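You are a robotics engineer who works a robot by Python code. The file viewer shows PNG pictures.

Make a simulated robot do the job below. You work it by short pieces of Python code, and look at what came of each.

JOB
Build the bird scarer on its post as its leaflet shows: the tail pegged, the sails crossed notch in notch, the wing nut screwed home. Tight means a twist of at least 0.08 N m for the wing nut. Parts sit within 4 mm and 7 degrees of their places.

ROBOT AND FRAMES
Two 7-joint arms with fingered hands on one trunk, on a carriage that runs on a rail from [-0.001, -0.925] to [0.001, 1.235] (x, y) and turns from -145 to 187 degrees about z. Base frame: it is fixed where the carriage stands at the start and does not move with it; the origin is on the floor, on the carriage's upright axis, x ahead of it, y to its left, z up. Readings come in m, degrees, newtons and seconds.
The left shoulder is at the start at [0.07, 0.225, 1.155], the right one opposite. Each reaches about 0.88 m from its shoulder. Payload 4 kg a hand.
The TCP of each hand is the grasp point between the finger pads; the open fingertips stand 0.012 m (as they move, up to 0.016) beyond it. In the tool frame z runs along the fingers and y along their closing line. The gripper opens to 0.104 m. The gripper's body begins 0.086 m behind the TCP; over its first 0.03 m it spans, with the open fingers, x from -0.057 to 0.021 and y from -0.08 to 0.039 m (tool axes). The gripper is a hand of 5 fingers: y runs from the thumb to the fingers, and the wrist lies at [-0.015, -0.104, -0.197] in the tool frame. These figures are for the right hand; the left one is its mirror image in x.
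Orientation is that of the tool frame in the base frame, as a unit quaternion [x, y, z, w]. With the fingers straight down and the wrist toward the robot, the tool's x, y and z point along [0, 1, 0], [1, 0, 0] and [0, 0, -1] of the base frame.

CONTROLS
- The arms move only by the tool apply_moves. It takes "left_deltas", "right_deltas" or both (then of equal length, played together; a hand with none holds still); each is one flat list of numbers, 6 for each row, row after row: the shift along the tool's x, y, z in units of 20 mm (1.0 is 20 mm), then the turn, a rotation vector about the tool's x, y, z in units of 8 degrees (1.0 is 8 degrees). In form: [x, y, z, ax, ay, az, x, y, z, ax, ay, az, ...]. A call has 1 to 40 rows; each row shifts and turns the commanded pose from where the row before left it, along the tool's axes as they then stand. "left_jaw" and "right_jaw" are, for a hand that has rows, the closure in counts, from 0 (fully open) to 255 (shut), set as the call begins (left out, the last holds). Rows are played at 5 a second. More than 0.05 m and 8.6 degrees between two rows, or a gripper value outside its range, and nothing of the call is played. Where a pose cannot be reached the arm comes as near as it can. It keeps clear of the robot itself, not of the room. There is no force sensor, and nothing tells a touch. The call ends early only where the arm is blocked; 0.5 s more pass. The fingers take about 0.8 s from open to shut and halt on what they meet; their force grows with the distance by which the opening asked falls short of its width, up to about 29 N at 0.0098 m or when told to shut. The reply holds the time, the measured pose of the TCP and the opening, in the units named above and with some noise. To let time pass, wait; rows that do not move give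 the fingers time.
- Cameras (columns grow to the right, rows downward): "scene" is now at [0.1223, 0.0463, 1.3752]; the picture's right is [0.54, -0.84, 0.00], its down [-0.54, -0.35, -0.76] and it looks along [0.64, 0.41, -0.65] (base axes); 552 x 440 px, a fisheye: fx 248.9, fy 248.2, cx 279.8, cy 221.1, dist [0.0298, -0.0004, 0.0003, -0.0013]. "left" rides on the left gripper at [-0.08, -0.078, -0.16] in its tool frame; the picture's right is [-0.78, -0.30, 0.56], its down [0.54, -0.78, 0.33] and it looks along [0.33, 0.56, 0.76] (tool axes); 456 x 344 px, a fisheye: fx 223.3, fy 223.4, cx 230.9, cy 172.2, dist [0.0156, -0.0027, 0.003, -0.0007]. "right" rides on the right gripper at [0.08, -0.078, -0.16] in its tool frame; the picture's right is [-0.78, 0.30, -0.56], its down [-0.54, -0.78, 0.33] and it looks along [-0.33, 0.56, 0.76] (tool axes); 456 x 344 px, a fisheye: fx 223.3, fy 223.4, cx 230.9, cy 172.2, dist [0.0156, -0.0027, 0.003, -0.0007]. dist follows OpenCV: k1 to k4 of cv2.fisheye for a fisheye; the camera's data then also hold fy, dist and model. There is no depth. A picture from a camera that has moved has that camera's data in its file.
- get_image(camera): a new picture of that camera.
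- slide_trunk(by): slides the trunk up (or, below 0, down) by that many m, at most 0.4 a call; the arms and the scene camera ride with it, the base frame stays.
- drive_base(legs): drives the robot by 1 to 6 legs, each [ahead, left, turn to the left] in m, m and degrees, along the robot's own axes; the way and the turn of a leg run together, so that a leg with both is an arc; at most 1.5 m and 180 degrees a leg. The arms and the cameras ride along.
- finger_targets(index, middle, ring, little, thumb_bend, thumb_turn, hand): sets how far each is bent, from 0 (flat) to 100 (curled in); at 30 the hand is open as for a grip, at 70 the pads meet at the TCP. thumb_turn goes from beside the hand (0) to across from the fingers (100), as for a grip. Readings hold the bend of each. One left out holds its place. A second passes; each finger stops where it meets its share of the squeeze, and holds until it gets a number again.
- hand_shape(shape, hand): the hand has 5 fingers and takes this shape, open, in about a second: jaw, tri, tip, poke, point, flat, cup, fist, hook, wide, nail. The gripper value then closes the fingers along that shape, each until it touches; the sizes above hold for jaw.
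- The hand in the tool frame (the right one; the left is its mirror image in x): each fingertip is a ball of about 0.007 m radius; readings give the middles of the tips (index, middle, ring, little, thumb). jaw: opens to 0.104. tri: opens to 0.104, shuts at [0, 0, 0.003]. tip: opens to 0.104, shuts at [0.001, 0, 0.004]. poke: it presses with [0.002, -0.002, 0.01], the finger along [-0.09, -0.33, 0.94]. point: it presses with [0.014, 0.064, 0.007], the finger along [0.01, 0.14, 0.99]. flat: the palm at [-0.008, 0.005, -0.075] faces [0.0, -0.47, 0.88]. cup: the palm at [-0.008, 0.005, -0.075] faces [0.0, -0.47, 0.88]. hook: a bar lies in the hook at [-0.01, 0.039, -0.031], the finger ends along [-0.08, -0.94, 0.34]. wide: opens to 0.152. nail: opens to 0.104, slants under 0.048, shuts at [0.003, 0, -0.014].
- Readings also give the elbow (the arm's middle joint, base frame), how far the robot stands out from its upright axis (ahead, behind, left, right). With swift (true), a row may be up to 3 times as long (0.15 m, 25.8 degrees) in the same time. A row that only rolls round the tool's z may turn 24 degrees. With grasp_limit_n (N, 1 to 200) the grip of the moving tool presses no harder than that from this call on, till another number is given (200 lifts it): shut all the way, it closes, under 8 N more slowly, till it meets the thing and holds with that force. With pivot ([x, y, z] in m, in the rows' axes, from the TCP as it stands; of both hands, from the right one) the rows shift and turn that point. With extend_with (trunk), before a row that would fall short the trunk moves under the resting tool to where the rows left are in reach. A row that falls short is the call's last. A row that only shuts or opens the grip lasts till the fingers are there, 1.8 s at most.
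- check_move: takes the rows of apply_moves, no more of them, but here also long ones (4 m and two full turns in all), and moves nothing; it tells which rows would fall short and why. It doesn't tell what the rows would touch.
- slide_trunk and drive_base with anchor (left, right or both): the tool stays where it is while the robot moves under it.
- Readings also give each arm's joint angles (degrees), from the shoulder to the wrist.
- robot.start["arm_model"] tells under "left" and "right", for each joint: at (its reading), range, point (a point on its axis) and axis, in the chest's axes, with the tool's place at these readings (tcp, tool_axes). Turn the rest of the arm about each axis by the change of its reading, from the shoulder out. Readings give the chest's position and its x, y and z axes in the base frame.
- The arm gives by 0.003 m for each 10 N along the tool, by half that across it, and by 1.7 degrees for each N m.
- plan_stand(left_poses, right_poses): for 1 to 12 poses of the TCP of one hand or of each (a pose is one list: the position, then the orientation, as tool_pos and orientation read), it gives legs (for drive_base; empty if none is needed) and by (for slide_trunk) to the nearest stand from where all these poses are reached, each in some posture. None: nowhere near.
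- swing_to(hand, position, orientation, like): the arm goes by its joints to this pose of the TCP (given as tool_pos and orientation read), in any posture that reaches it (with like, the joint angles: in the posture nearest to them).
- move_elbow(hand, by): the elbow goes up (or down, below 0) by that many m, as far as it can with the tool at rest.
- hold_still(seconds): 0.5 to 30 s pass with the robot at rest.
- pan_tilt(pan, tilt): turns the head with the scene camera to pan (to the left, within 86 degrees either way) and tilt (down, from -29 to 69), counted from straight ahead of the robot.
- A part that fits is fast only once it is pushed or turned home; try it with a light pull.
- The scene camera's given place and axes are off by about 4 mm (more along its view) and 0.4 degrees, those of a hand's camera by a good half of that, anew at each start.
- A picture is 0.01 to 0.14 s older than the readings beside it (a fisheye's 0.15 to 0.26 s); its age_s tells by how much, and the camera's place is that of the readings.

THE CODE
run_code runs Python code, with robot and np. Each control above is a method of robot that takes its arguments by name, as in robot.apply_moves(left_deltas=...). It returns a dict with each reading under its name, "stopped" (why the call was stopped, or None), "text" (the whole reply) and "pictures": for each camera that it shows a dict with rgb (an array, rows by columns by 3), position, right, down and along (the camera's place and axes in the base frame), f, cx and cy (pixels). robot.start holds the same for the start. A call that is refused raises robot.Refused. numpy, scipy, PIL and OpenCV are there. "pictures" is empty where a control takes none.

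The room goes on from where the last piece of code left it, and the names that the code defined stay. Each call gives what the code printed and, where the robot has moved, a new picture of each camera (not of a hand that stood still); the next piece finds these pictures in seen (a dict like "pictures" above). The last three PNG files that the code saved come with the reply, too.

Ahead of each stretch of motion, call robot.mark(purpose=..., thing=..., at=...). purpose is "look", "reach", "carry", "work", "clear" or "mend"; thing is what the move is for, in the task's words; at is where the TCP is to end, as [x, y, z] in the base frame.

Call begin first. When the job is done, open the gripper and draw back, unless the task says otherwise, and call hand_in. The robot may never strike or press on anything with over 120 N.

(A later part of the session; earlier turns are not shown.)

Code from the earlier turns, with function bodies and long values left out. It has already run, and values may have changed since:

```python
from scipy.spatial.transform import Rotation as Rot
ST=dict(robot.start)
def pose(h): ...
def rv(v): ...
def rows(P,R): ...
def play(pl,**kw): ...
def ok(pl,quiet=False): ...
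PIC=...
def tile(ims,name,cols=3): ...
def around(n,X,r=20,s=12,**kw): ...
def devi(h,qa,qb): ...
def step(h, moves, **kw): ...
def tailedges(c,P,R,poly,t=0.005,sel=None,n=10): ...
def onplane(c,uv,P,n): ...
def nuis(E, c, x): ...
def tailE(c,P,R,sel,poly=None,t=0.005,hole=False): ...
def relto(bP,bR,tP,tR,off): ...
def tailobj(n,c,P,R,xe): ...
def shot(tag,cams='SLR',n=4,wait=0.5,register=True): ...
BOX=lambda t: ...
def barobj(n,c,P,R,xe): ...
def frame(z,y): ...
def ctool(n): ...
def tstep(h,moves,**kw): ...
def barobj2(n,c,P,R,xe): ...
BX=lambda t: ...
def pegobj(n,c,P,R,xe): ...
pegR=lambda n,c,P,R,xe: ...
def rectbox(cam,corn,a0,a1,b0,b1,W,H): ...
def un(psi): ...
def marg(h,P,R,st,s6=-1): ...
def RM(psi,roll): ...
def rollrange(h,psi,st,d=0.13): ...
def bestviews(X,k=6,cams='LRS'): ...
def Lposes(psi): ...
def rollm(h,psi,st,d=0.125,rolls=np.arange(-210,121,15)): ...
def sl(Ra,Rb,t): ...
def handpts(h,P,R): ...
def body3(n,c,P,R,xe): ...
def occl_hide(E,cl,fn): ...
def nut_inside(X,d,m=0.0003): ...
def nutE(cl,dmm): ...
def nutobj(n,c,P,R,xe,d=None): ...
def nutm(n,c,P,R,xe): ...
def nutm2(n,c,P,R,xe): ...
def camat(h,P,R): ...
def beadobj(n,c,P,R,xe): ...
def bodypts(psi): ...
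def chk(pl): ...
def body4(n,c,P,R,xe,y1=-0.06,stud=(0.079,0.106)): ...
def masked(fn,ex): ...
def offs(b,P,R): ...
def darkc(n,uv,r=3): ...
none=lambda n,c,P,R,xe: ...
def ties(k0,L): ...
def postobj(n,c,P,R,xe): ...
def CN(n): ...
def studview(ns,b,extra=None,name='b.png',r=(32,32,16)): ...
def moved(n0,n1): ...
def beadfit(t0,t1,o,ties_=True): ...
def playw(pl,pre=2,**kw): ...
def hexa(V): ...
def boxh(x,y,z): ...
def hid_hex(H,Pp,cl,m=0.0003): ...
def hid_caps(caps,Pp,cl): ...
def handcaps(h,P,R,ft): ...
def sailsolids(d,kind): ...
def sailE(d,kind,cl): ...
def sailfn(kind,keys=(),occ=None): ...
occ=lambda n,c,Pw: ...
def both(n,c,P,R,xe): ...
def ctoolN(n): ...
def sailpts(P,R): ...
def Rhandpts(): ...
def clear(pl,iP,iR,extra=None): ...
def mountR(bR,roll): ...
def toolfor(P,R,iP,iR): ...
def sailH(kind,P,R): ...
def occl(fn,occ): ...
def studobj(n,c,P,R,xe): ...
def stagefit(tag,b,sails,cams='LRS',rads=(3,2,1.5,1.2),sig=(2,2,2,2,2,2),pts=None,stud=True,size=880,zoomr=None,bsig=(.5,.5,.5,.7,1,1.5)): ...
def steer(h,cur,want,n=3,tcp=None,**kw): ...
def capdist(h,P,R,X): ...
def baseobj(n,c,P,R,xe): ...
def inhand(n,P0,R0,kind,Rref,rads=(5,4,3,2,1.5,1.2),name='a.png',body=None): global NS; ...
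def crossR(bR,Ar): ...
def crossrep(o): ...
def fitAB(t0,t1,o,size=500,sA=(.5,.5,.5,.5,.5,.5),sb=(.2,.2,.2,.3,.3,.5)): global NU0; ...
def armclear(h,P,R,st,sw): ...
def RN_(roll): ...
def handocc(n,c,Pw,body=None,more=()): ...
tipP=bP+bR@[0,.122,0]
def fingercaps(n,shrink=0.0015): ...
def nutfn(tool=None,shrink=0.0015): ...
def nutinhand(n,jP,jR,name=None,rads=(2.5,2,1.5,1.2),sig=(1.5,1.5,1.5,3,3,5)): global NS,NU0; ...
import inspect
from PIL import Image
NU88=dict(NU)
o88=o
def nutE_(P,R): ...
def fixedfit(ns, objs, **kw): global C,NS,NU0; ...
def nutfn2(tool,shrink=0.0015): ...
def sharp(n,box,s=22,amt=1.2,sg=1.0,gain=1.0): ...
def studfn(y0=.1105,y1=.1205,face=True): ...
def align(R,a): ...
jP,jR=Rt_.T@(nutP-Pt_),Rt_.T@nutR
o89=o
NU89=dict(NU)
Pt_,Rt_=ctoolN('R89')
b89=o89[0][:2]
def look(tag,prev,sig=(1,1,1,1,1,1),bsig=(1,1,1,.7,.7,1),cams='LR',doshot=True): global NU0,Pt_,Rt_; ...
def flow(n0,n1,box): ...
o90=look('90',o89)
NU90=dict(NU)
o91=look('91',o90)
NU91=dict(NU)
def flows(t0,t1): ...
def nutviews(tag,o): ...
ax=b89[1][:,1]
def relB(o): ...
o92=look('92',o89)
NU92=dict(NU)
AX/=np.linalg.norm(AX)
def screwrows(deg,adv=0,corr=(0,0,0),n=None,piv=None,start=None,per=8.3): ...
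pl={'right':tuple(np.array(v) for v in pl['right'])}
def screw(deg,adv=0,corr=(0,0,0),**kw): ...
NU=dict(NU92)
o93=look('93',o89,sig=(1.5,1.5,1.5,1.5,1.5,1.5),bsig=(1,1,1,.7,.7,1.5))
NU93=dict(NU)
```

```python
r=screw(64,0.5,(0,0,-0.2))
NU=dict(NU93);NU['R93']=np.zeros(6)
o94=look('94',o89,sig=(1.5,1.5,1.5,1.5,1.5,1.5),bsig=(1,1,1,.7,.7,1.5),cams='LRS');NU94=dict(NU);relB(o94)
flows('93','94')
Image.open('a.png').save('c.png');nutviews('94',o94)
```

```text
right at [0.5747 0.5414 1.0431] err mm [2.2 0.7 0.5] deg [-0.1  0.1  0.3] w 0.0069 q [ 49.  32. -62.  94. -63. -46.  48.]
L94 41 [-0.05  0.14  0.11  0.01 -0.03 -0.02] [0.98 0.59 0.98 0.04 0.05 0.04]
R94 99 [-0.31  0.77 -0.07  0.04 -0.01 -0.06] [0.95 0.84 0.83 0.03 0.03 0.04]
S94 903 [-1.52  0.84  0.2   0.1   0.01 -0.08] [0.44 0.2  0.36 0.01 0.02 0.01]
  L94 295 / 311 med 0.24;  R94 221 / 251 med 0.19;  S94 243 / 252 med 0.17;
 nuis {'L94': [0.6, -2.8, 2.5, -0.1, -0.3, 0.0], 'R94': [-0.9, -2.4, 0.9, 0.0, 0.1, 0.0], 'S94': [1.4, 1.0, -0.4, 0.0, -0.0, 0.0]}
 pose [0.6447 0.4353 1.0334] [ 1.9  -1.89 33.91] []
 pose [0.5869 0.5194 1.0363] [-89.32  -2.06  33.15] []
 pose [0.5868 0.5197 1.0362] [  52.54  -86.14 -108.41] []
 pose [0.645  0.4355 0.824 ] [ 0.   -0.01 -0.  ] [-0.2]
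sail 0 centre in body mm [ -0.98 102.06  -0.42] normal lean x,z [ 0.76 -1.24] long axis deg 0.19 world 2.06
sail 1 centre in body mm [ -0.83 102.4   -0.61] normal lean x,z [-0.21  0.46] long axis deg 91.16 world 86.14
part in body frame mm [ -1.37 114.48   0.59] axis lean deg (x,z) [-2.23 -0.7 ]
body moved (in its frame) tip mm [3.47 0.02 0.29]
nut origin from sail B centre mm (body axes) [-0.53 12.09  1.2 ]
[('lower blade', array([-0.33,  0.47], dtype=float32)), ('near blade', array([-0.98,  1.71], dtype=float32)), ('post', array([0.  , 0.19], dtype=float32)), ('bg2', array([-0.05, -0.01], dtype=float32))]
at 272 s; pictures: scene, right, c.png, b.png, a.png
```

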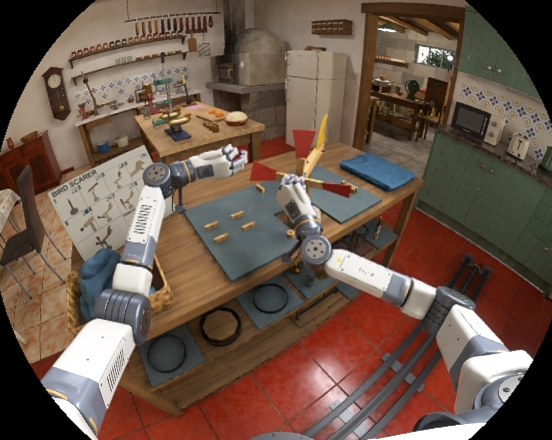

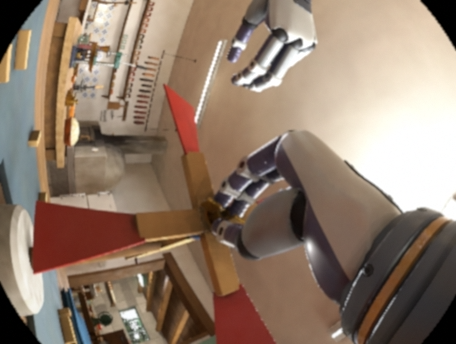

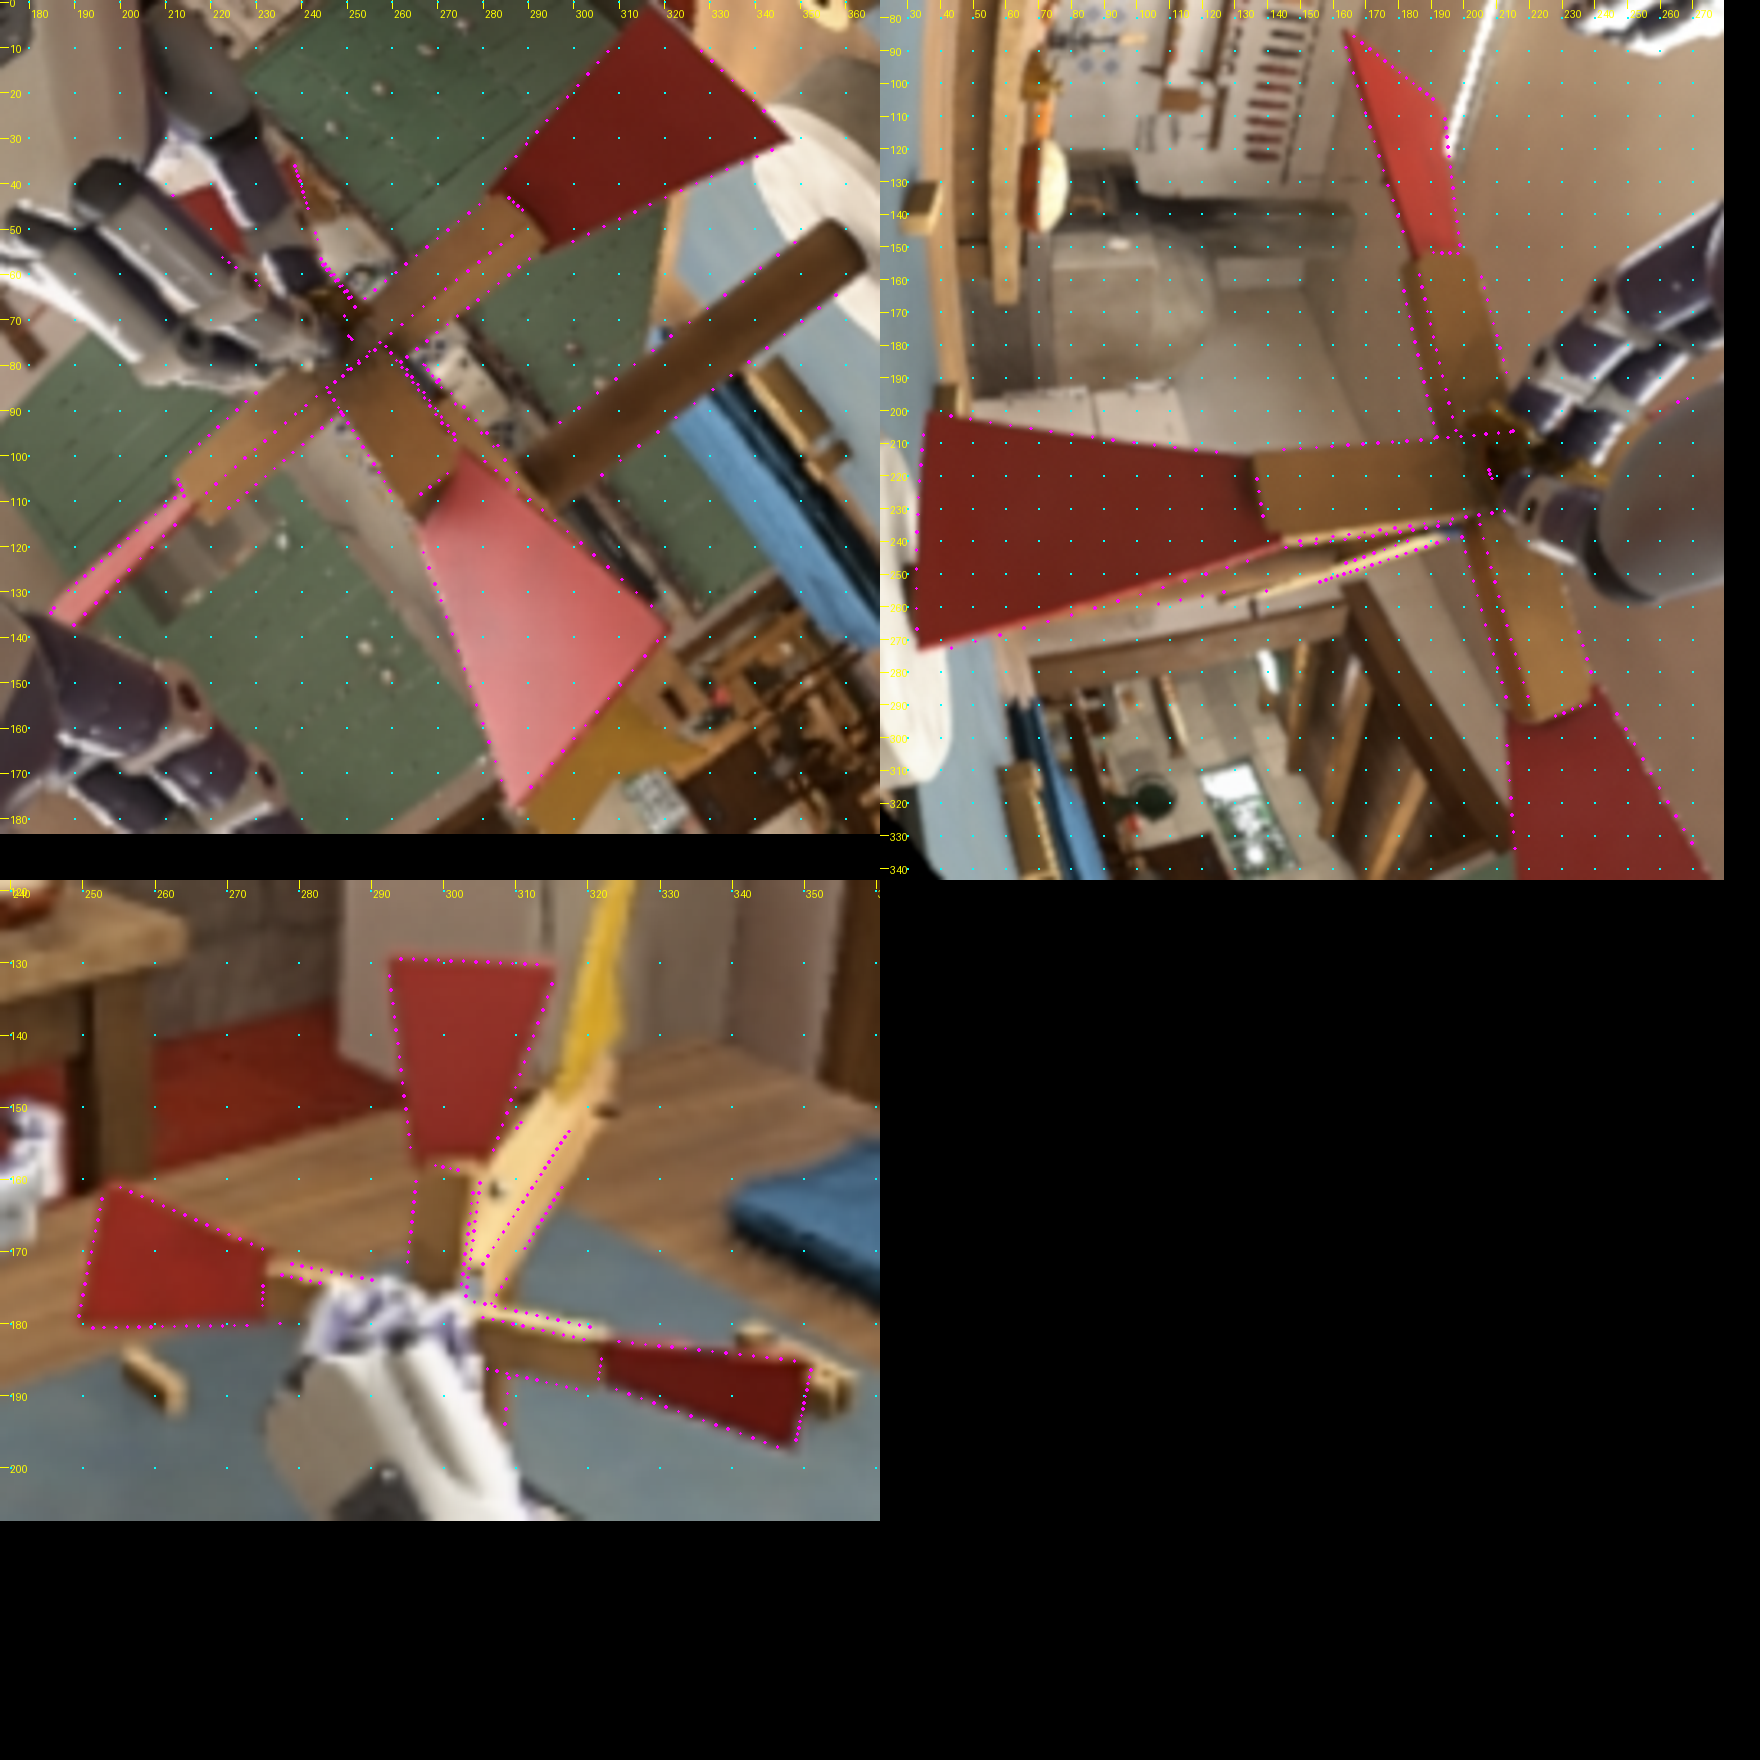

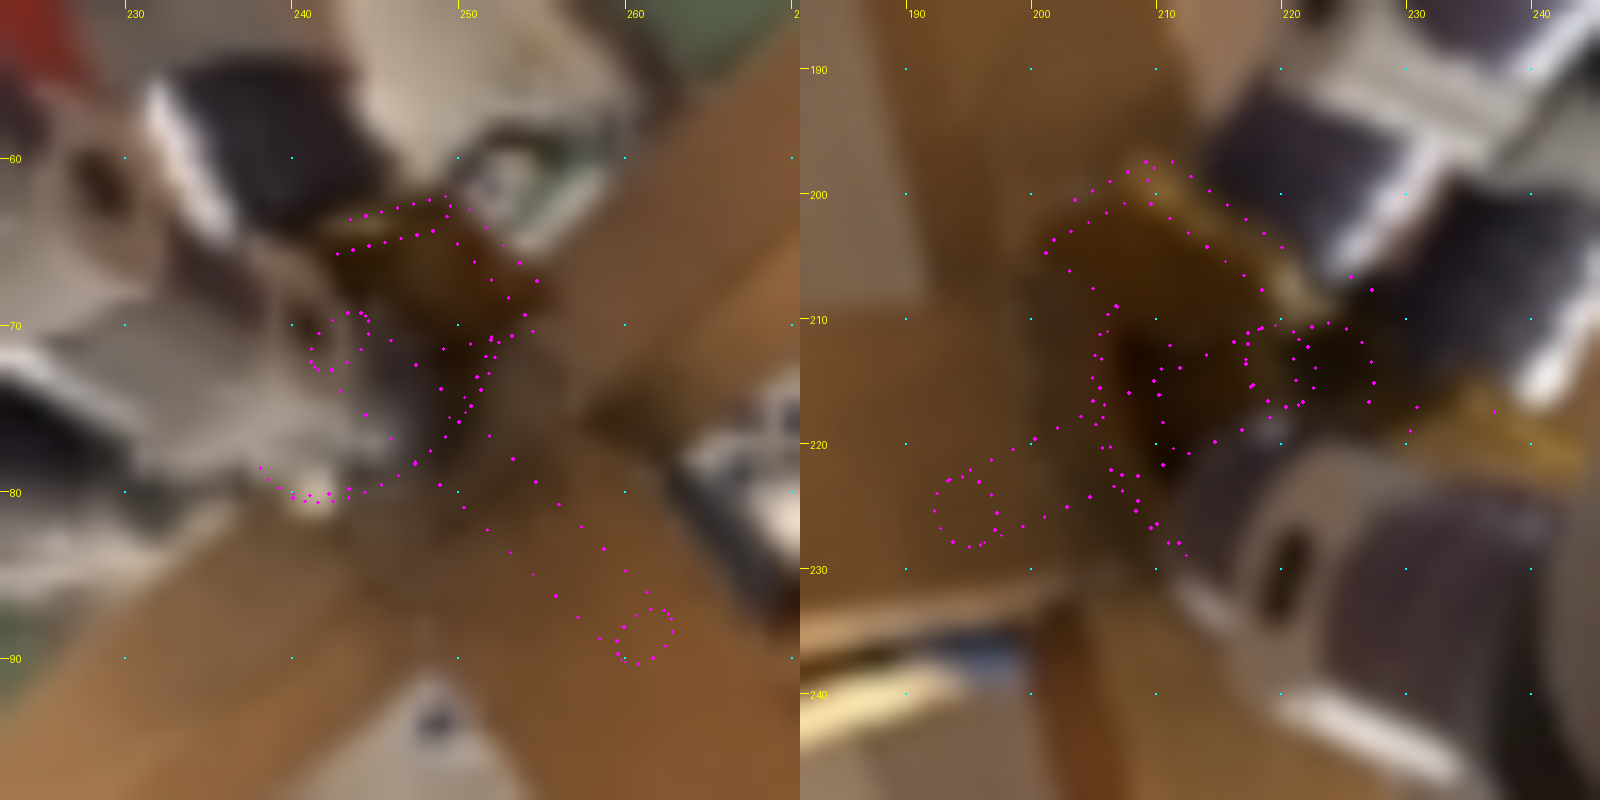

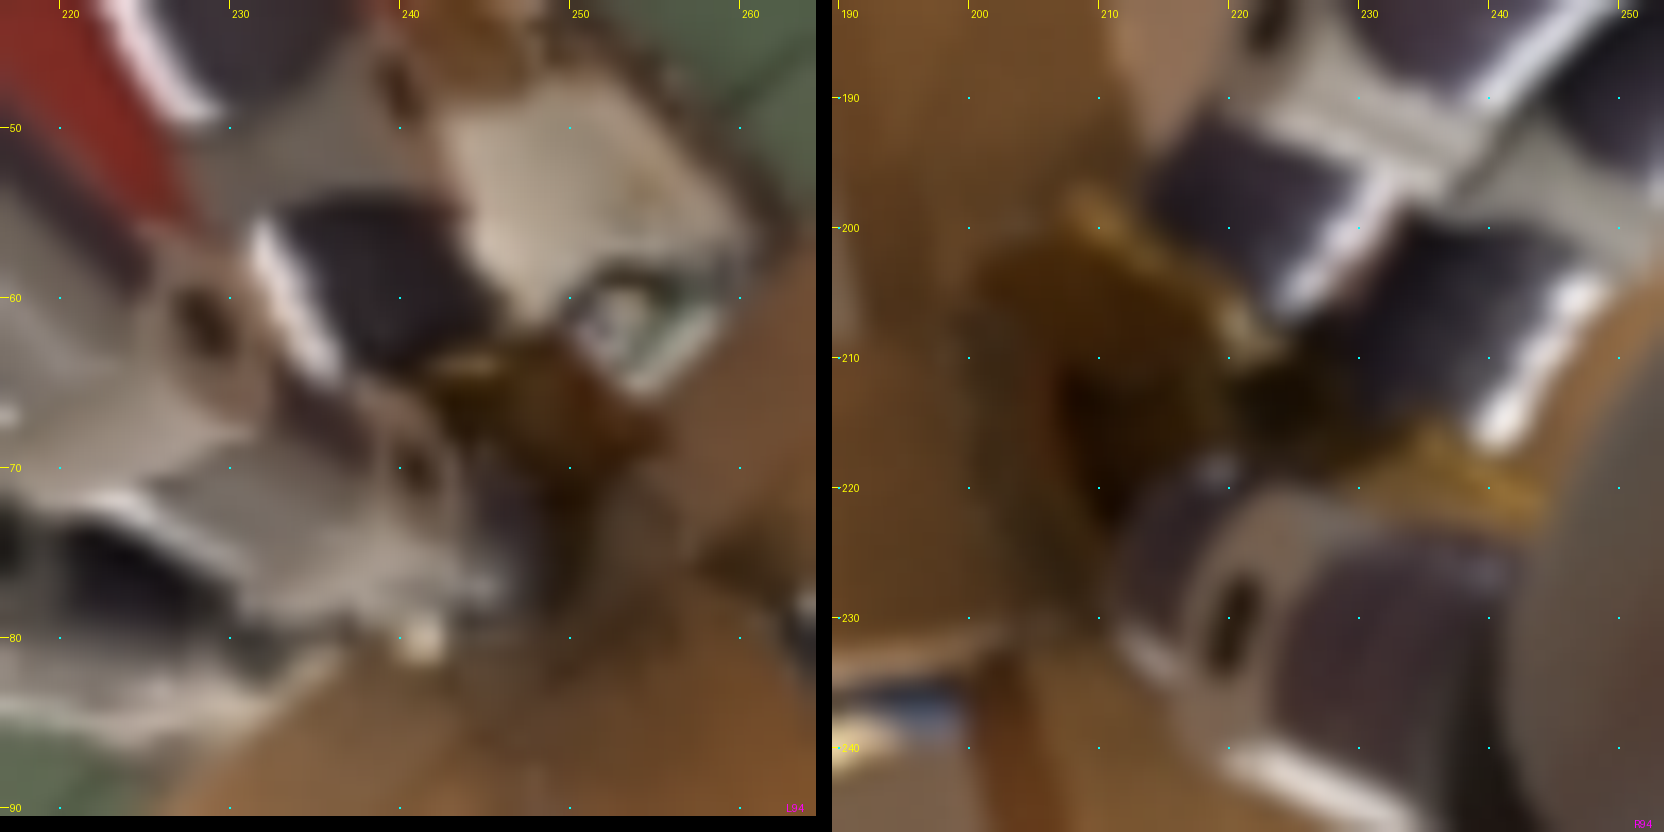

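```python
nx=b89[1][:,0]
r=screw(60,0.5,-nx*1.8)
NU=dict(NU94);NU['R94']=np.zeros(6)
o95=look('95',o94,sig=(1.5,1.5,1.5,1.5,1.5,1.5),bsig=(.5,.5,.5,.7,.7,2),cams='LRS');NU95=dict(NU);relB(o95)
flows('94','95')
Image.open('a.png').save('c.png');nutviews('95',o95)
```

```text
right at [0.5689 0.5366 1.0426] err mm [-1.6 -1.2 -1.7] deg [-0.1  0.1 -0.1] w 0.0069 q [ 45.  11. -54.  70. -89. -79. 105.]
L95 53 [-0.03 -1.27 -0.76  0.02 -0.02  0.02] [0.98 0.93 0.98 0.04 0.05 0.04]
R95 52 [-0.   -0.29  0.31  0.06  0.01 -0.01] [0.95 0.75 0.97 0.04 0.05 0.04]
S95 897 [-1.09  0.77 -0.22  0.1   0.02 -0.07] [0.43 0.2  0.35 0.01 0.02 0.01]
  L95 274 / 285 med 0.31;  R95 250 / 268 med 0.2;  S95 251 / 258 med 0.17;
 nuis {'L95': [-0.8, -5.0, 3.9, 0.3, -0.3, 0.0], 'R95': [1.7, -1.7, 1.5, -0.1, -0.0, -0.0], 'S95': [0.6, -0.1, 0.3, -0.0, -0.0, 0.0]}
 pose [0.645  0.4354 1.0336] [ 2.22 -0.29 35.37] []
 pose [0.5856 0.5185 1.0369] [-89.18  -2.21  34.46] []
 pose [0.5855 0.5187 1.0363] [  51.01  -85.89 -106.16] []
 pose [0.6456 0.4351 0.824 ] [ 0.02 -0.03 -0.  ] [0.]
sail 0 centre in body mm [ -0.33 102.2   -0.71] normal lean x,z [ 0.88 -1.41] long axis deg 1.95 world 2.21
sail 1 centre in body mm [ -0.35 102.34  -1.35] normal lean x,z [0.45 0.36] long axis deg 92.93 world 85.89
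part in body frame mm [ -1.89 114.08  -0.1 ] axis lean deg (x,z) [-0.28 -1.16]
body moved (in its frame) tip mm [-2.56 -0.14  0.99]
nut origin from sail B centre mm (body axes) [-1.54 11.73  1.24]
[('lower blade', array([-0.63, -0.71], dtype=float32)), ('near blade', array([-1.45, -0.41], dtype=float32)), ('post', array([0.01, 0.04], dtype=float32)), ('bg2', array([0.03, 0.05], dtype=float32))]
at 274 s; pictures: scene, right, c.png, b.png, a.png
```

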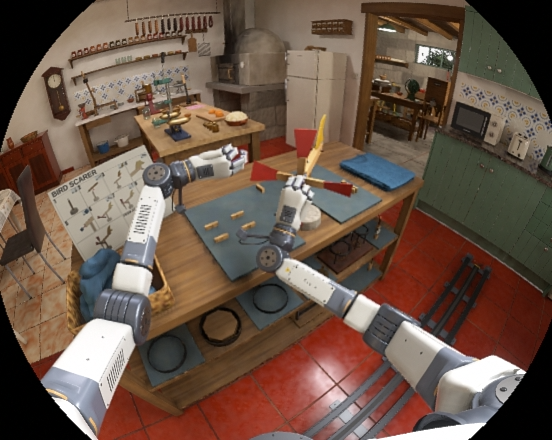

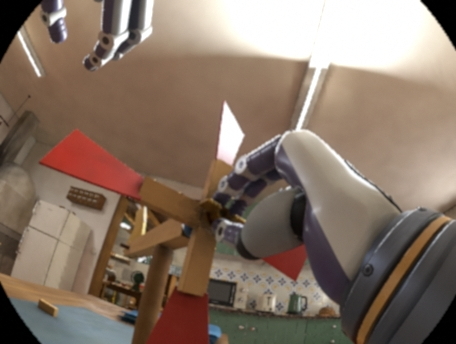

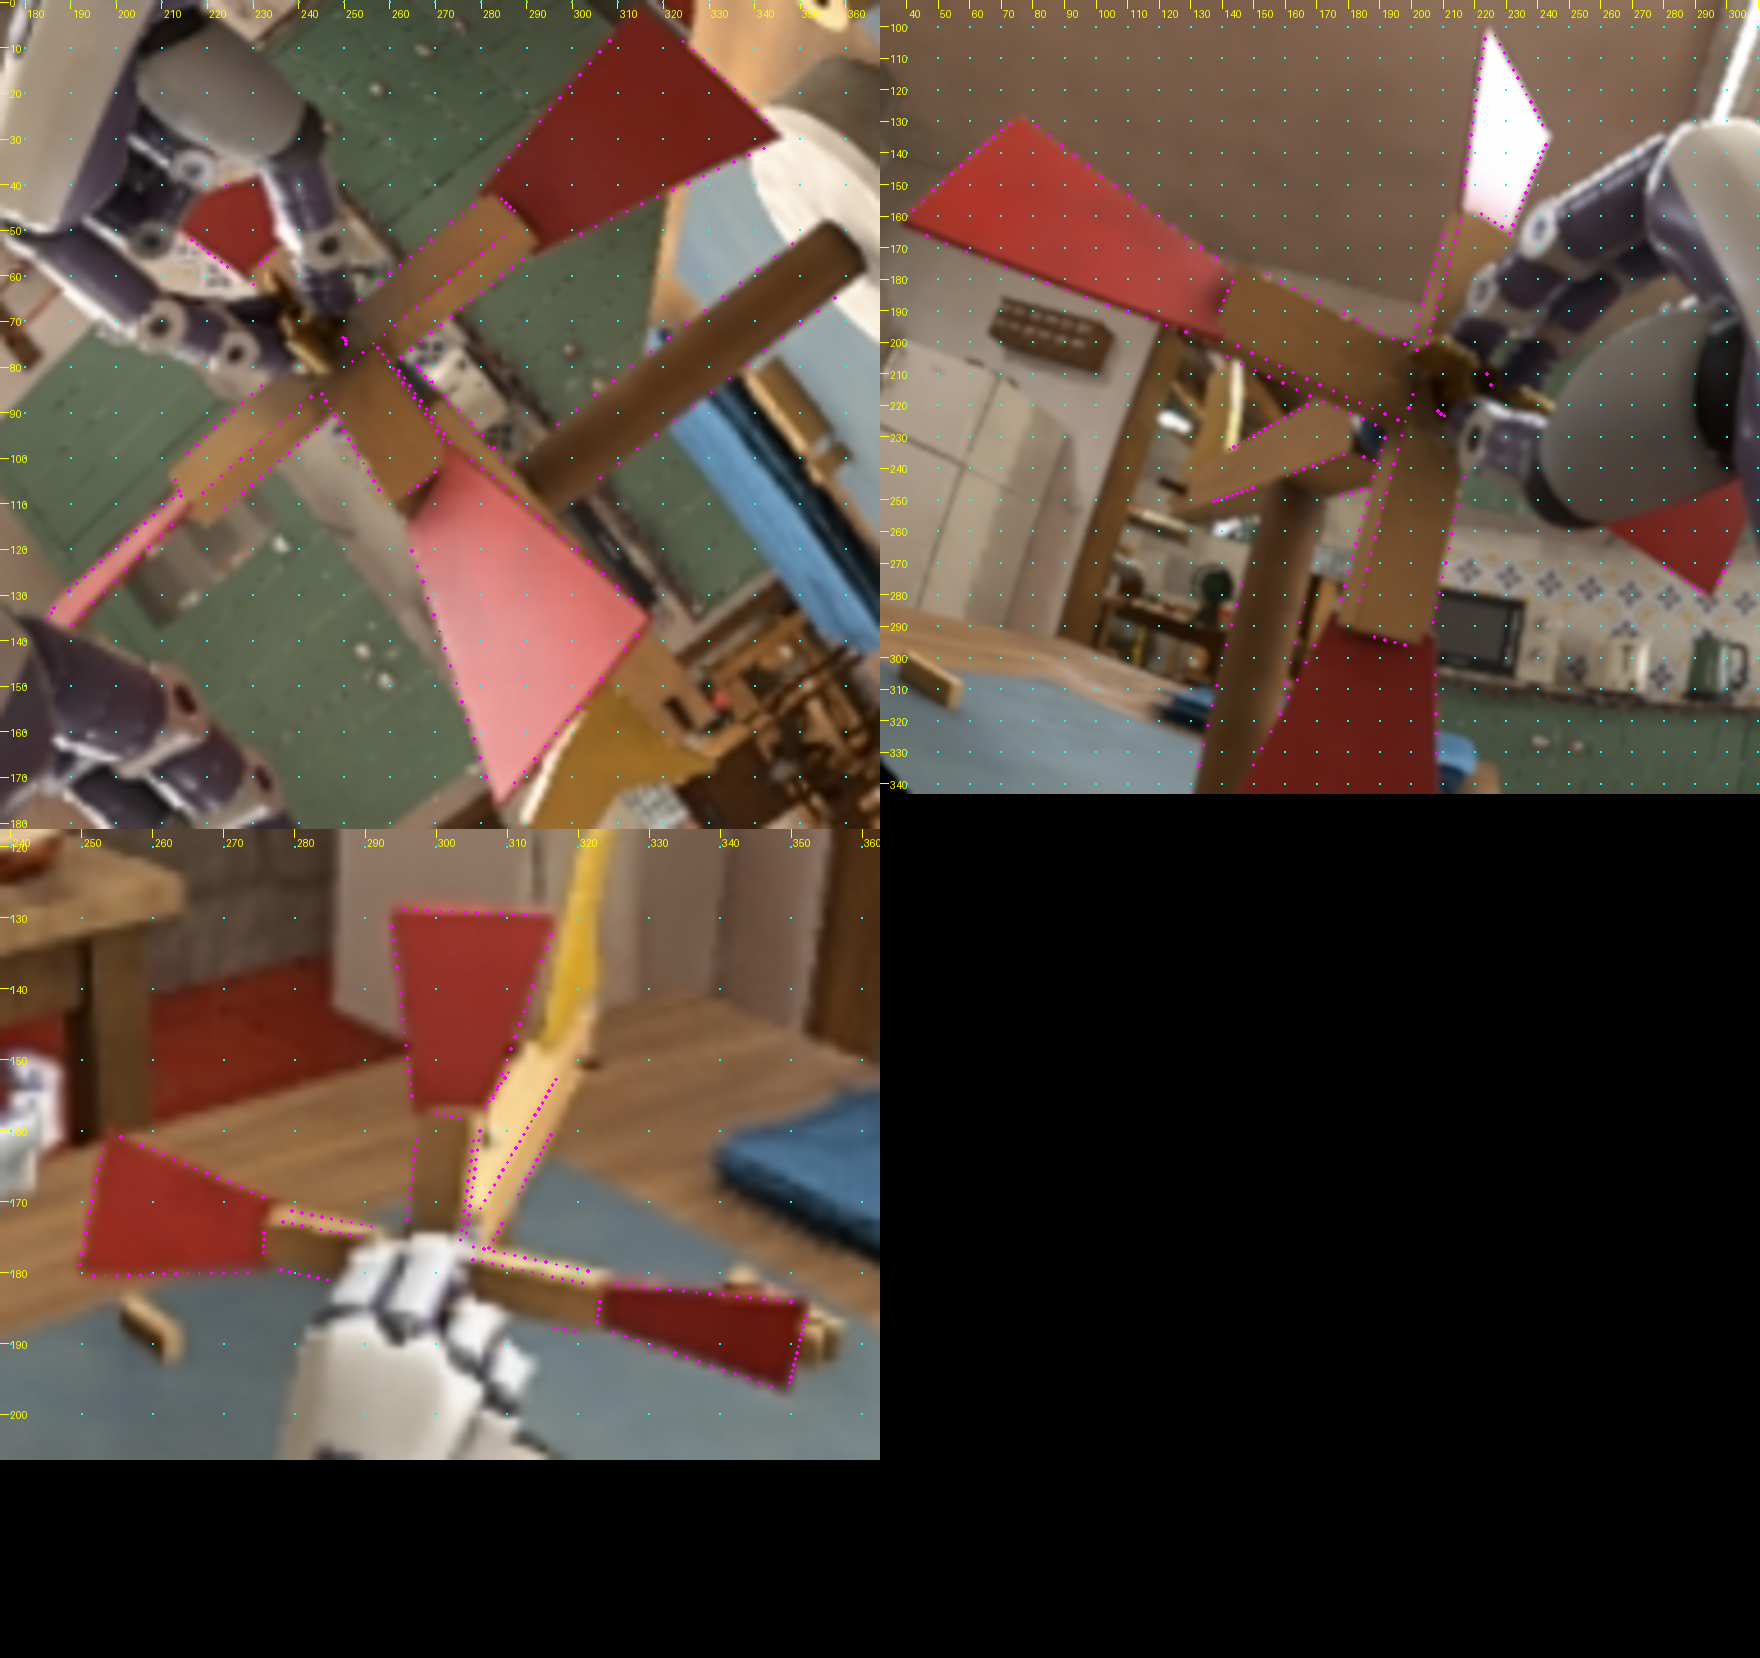

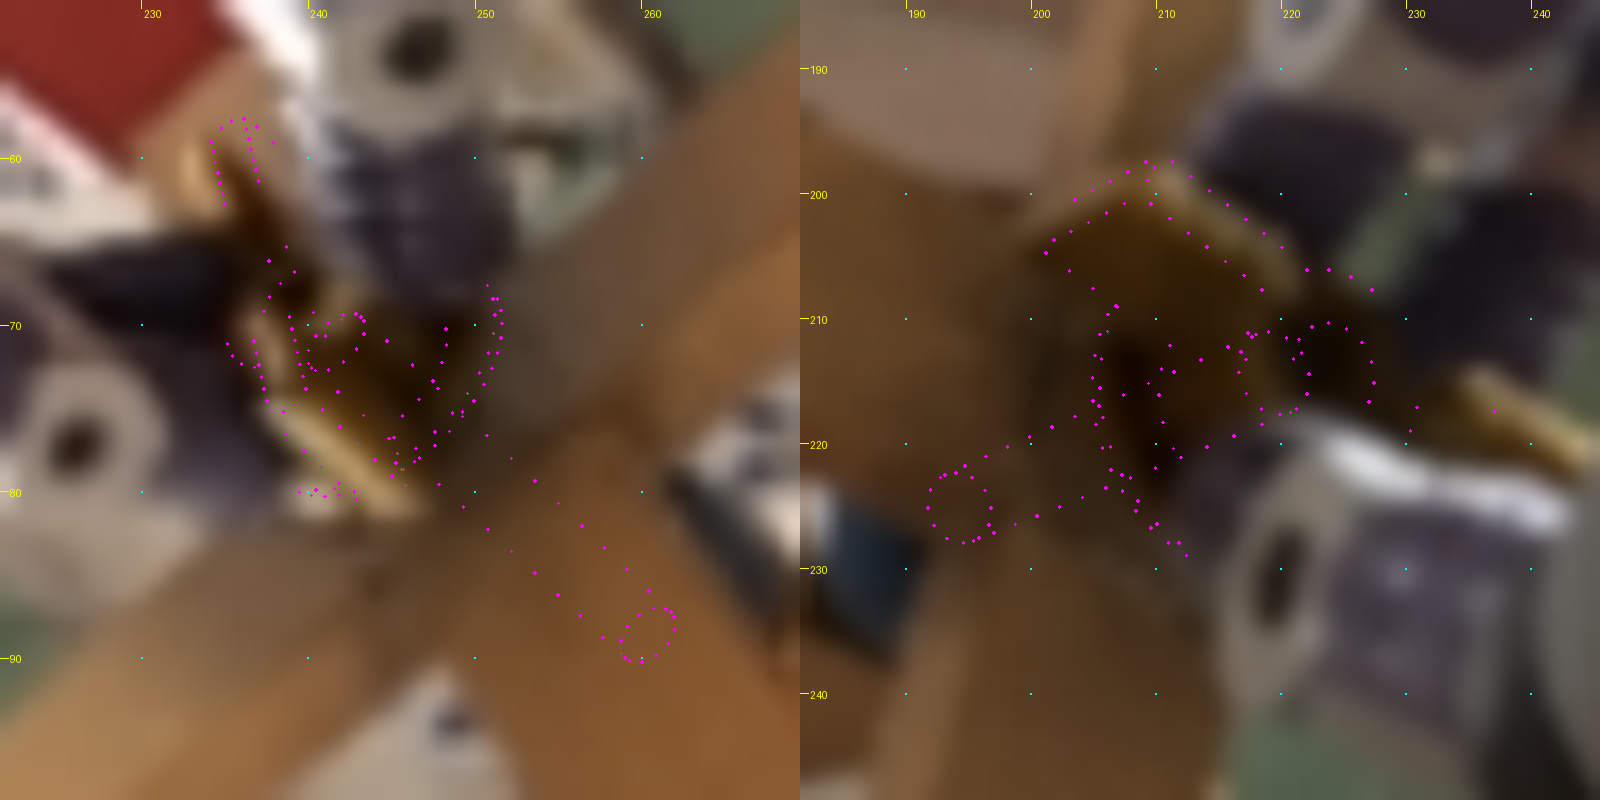

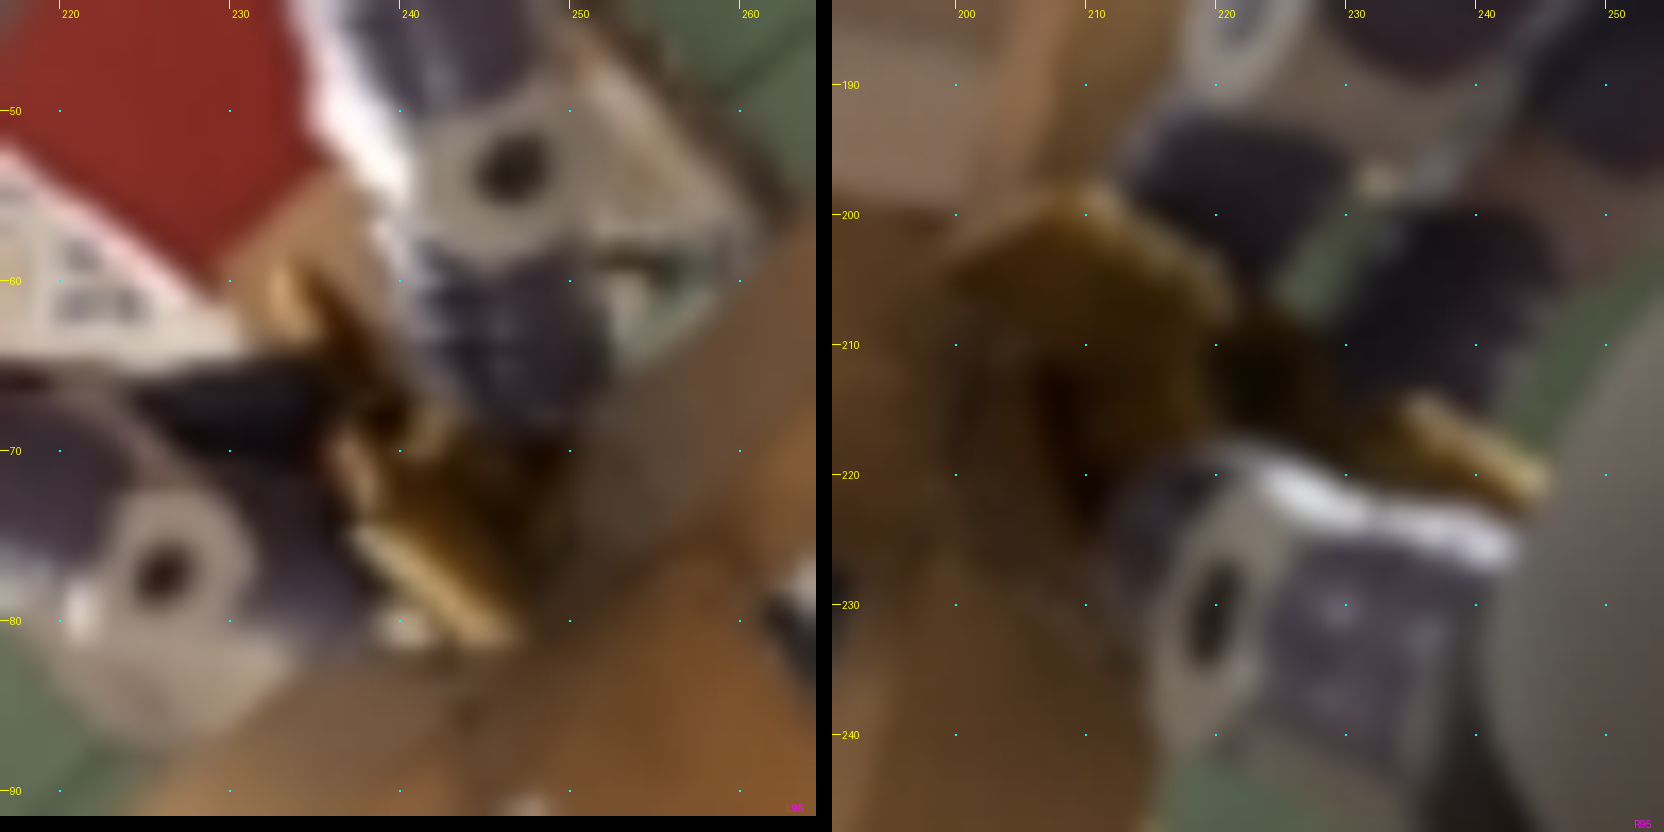

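```python
Bf=b89[1]
for t,NUx,o in (('88',NU88,o88),('89',NU89,o89),('90',NU90,o90),('91',NU91,o91),('92',NU92,o92),('93',NU93,o93),('94',NU94,o94),('95',NU95,o95)):
    NU=dict(NUx);Pq,Rq=ctoolN('R'+t);st=PIC['R'+t]['st'];Pr=np.array(st['right_tool_pos']);Rr=Rot.from_quat(st['right_orientation']).as_matrix()
    print(t,'read-true',np.round(Bf.T@(Pr-Pq)*1000,1),np.round(Bf.T@Rot.from_matrix(Rr@Rq.T).as_rotvec(degrees=True),1),'nut(read) in b89',np.round(Bf.T@(Pr+Rr@jP-b89[0])*1000,1),'B in b89',np.round(Bf.T@(o[2][0]-b89[0])*1000,1))
NU=dict(NU95)
print(ST['left_fingertips'],ST['left_gripper_width'],ST['right_fingertips'])
for t in sorted(PIC,key=lambda s:s[1:]):
    if t[0]=='R' and t[1:].isdigit() and int(t[1:])>=70 and 'st' in PIC[t]:
        s=PIC[t]['st'];print(t,s['right_gripper_width'],np.round(np.array(s['right_fingertips'])[[0,1,4]]*1000,1).tolist())
```

```text
88 read-true [ 0.  -1.2  4. ] [-0.  -0.1 -0.2] nut(read) in b89 [ -1.5 140.2   1.8] B in b89 [ -0.3 103.7  -0.2]
89 read-true [ 1.1 -0.3  3. ] [-0.1 -0.2 -0.2] nut(read) in b89 [  0.9 125.1   3.7] B in b89 [ -0.3 103.9  -0.2]
90 read-true [ 1.2 -1.7  4. ] [-0.1 -0.1 -0.3] nut(read) in b89 [  1.3 118.6   5.4] B in b89 [ -0.3 104.   -0.2]
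91 read-true [1.  0.1 3.4] [ 0.  -0.1  0.1] nut(read) in b89 [  1.5 116.9   5.3] B in b89 [ -0.2 103.6   0.2]
92 read-true [ 0.  -1.5  2.4] [-0.1 -0.1 -0.1] nut(read) in b89 [  0.5 115.1   3.6] B in b89 [ -0.3 103.9  -0.5]
93 read-true [-0.5 -2.9  2.4] [ 0.1 -0.2 -0.1] nut(read) in b89 [  0.2 113.9   2.9] B in b89 [  0.8 103.7  -1.6]
94 read-true [ 0.3 -1.8  2.8] [0.2 0.  0. ] nut(read) in b89 [  2.2 112.8   3.6] B in b89 [  2.  102.5  -0.4]
95 read-true [-1.  -1.7  0.8] [-0. -0. -0.] nut(read) in b89 [ -2.1 112.4   1.9] B in b89 [  0.4 102.3  -0.3]
[[-0.0081, 0.0231, 0.0036], [0.0085, 0.0224, 0.0044], [0.0254, -0.0072, -0.0557], [0.0365, -0.0075, -0.0622], [0.0001, -0.023, 0.0029]] 0.0301 [[0.0096, 0.0084, 0.0041], [-0.009, 0.0054, 0.0027], [-0.0248, -0.0047, -0.065], [-0.0364, -0.0064, -0.0698], [0.0002, -0.0132, 0.0029]]
R70 0.0087 [[9.5, 7.6, 2.6], [-7.5, 9.4, 4.1], [0.1, -15.2, 3.1]]
R71 0.0087 [[9.5, 7.6, 2.6], [-7.5, 9.4, 4.1], [0.1, -15.2, 3.1]]
R72 0.0087 [[9.5, 7.6, 2.6], [-7.5, 9.4, 4.1], [0.1, -15.2, 3.1]]
R73 0.0087 [[9.5, 7.6, 2.6], [-7.5, 9.4, 4.1], [0.1, -15.2, 3.1]]
R74 0.0087 [[9.5, 7.6, 2.6], [-7.5, 9.4, 4.1], [0.1, -15.2, 3.1]]
R75 0.0085 [[9.0, 8.8, 3.6], [-8.1, 9.9, 2.5], [0.1, -15.2, 3.1]]
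R79 0.0067 [[7.6, 9.2, 4.4], [-9.0, 5.4, 2.7], [0.4, -14.5, 2.9]]
R80 0.0067 [[7.6, 9.2, 4.4], [-9.0, 5.4, 2.7], [0.4, -14.5, 2.9]]
R81 0.0067 [[7.6, 9.2, 4.4], [-9.0, 5.4, 2.7], [0.4, -14.5, 2.9]]
R82 0.0067 [[7.6, 9.2, 4.4], [-9.0, 5.4, 2.7], [0.4, -14.5, 2.9]]
R83 0.0067 [[7.6, 9.2, 4.4], [-9.0, 5.4, 2.7], [0.4, -14.5, 2.9]]
R84 0.0067 [[7.6, 9.2, 4.4], [-9.0, 5.4, 2.7], [0.4, -14.5, 2.9]]
R85 0.0067 [[7.6, 9.2, 4.4], [-9.0, 5.4, 2.7], [0.4, -14.5, 2.9]]
R86 0.0067 [[7.6, 9.2, 4.4], [-9.0, 5.4, 2.7], [0.4, -14.5, 2.9]]
R87 0.0067 [[7.6, 9.2, 4.4], [-9.0, 5.4, 2.7], [0.4, -14.5, 2.9]]
R88 0.0067 [[7.6, 9.2, 4.4], [-9.0, 5.4, 2.7], [0.4, -14.5, 2.9]]
R89 0.0067 [[7.6, 9.2, 4.4], [-9.0, 5.4, 2.7], [0.4, -14.5, 2.9]]
R90 0.0068 [[7.6, 9.2, 4.4], [-9.0, 5.4, 2.7], [0.4, -14.5, 2.9]]
R91 0.0068 [[7.6, 9.2, 4.4], [-9.0, 5.4, 2.7], [0.4, -14.5, 2.9]]
R92 0.0069 [[7.6, 9.2, 4.4], [-9.0, 5.4, 2.7], [-0.5, -13.7, 2.7]]
R93 0.0068 [[8.3, 7.6, 4.1], [-9.0, 5.4, 2.7], [-0.5, -13.7, 2.7]]
R94 0.0069 [[8.3, 7.6, 4.1], [-9.0, 5.4, 2.7], [-0.5, -13.7, 2.7]]
R95 0.0073 [[9.6, 8.4, 4.1], [-9.0, 5.4, 2.7], [0.2, -13.2, 2.9]]
at 274 s; pictures: none, as the robot has not moved
```

```python
ub=b89[1][:,1].copy();AX=-ub
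def eoff(roll):
    t=np.clip((roll+180)/188,0,1);return np.array([0.8,-1.2,3.1])*(1-t)+np.array([-0.7,-1.7,1.3])*t
def tcpat(roll,ynut,depth=14.0,dx=0.3,dz=0.4):
    return b89[0]+Bf@(np.array([dx,ynut+depth,dz])+eoff(roll))*1e-3
def rollof(R):
    Q=RN_(0).T@R;return np.degrees(np.arctan2(Q[1,0]-Q[0,1],Q[0,0]+Q[1,1]))
def backrows(r1,ynut,back=3.0,pre=3,per=20):
    P,R=pose('right');r0=rollof(R);r0=r0-360 if r0>60 else r0
    Pa,Ra=tcpat(r0,ynut+back),RN_(r0);Ps,Rs=[P],[R]
    for i in range(1,pre+1): Ps.append(P+(Pa-P)*i/pre);Rs.append(sl(R,Ra,i/pre))
    a=[r0-8];n=int(np.ceil((a[0]-(r1+12))/per));a+=list(np.linspace(a[0],r1+12,n+1)[1:])
    for x in a: Ps.append(Pa);Rs.append(RN_(x))
    Pe=tcpat(r1,ynut)
    for x,t in ((r1+4,0.6),(r1,1)): Ps.append(Pa+(Pe-Pa)*t);Rs.append(RN_(x))
    return {'right':(np.array(Ps),np.array(Rs))}
print(rollof(pose('right')[1]))
pl=backrows(-172,115.0,pre=4);rr=rows(*pl['right']);print(np.round(rr,2));print(ok(pl))
```

```text
7.7875505037920405
[[ 0.02 -0.04 -0.05  0.15  0.06  0.  ]
 [ 0.02 -0.05 -0.05  0.15  0.06  0.  ]
 [ 0.03 -0.05 -0.04  0.15  0.06  0.  ]
 [ 0.03 -0.05 -0.04  0.15  0.06 -0.  ]
 [ 0.    0.    0.    0.    0.   -1.  ]
 [ 0.    0.    0.    0.   -0.   -2.5 ]
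 [ 0.    0.    0.   -0.   -0.   -2.5 ]
 [ 0.    0.    0.   -0.    0.   -2.5 ]
 [ 0.    0.    0.    0.   -0.   -2.5 ]
 [ 0.    0.    0.   -0.   -0.   -2.5 ]
 [ 0.    0.    0.   -0.    0.   -2.5 ]
 [ 0.    0.    0.    0.   -0.   -2.5 ]
 [ 0.    0.    0.   -0.    0.   -2.5 ]
 [-0.06 -0.04  0.08 -0.   -0.   -1.  ]
 [-0.03 -0.03  0.05 -0.    0.   -0.5 ]]
right 15 rows ok
True
at 274 s; pictures: scene
```

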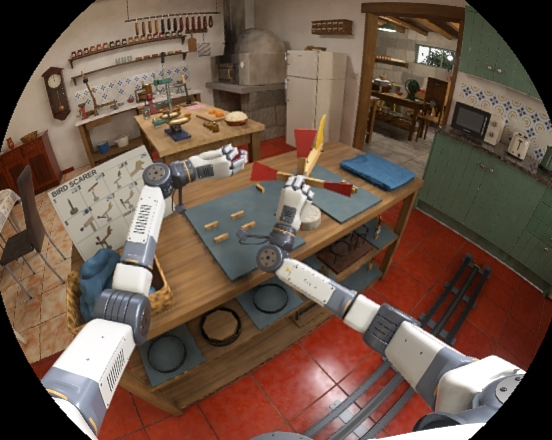

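```python
pl=backrows(-172,115.0,pre=4,per=16)
robot.mark(purpose='reach',thing='wing nut',at=pl['right'][0][-1].tolist())
r=play(pl,right_jaw=108,grasp_limit_n=4);print(r['stopped'],ST['t'],ST['right_fingertips'])
NU=dict(NU92)
o96=look('96',o89,sig=(1.5,1.5,1.5,1.5,1.5,1.5),bsig=(.5,.5,.5,.7,.7,2),cams='LR');NU96=dict(NU)
Image.open('a.png').save('c.png')
tile([around('L96',tipP+ub*0.002,r=34,s=13),around('R96',tipP+ub*0.002,r=44,s=10)],'a.png',2)
```

```text
right at [0.5721 0.5393 1.0428] err mm [ 0.9 -0.3  2.1] deg [-0.2 -0.  -0.2] w 0.0601 q [  98.   22. -101.   86.   45.  -80.  -78.]
None 278.1 [[0.0085, 0.0369, 0.0037], [-0.0095, 0.0373, 0.0045], [-0.0251, -0.0073, -0.0562], [-0.0366, -0.0079, -0.0619], [0.0002, -0.0382, 0.0029]]
L96 37 [ 0.13 -0.68 -0.11  0.01 -0.01 -0.01] [0.98 0.96 1.   0.05 0.05 0.04]
R96 205 [ 0.08 -0.92  0.32  0.11 -0.1  -0.15] [0.53 0.55 0.61 0.02 0.03 0.03]
  L96 288 / 304 med 0.32;  R96 287 / 308 med 0.2;
 nuis {'L96': [-1.1, -2.5, 2.8, 0.3, -0.1, 0.3], 'R96': [0.2, -0.5, 2.1, -0.1, -0.0, -0.2]}
 pose [0.6448 0.4354 1.0336] [ 1.88 -2.28 34.93] []
 pose [0.5862 0.5181 1.0358] [-89.16  -2.63  34.69] []
 pose [0.5853 0.5201 1.0368] [  56.27  -86.08 -113.4 ] []
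 pose [0.645  0.4354 0.824 ] [-0.01 -0.01  0.  ] [-0.4]
sail 0 centre in body mm [ -0.63 101.34  -1.16] normal lean x,z [ 0.23 -1.05] long axis deg 0.36 world 2.63
sail 1 centre in body mm [ -0.17 103.54  -0.22] normal lean x,z [2.08 0.22] long axis deg 91.05 world 86.08
part in body frame mm [ -1.08 112.71   6.19] axis lean deg (x,z) [ 1.4  -4.04]
body moved (in its frame) tip mm [1.46 0.09 0.5 ]
at 279 s; pictures: scene, right, c.png, a.png
```

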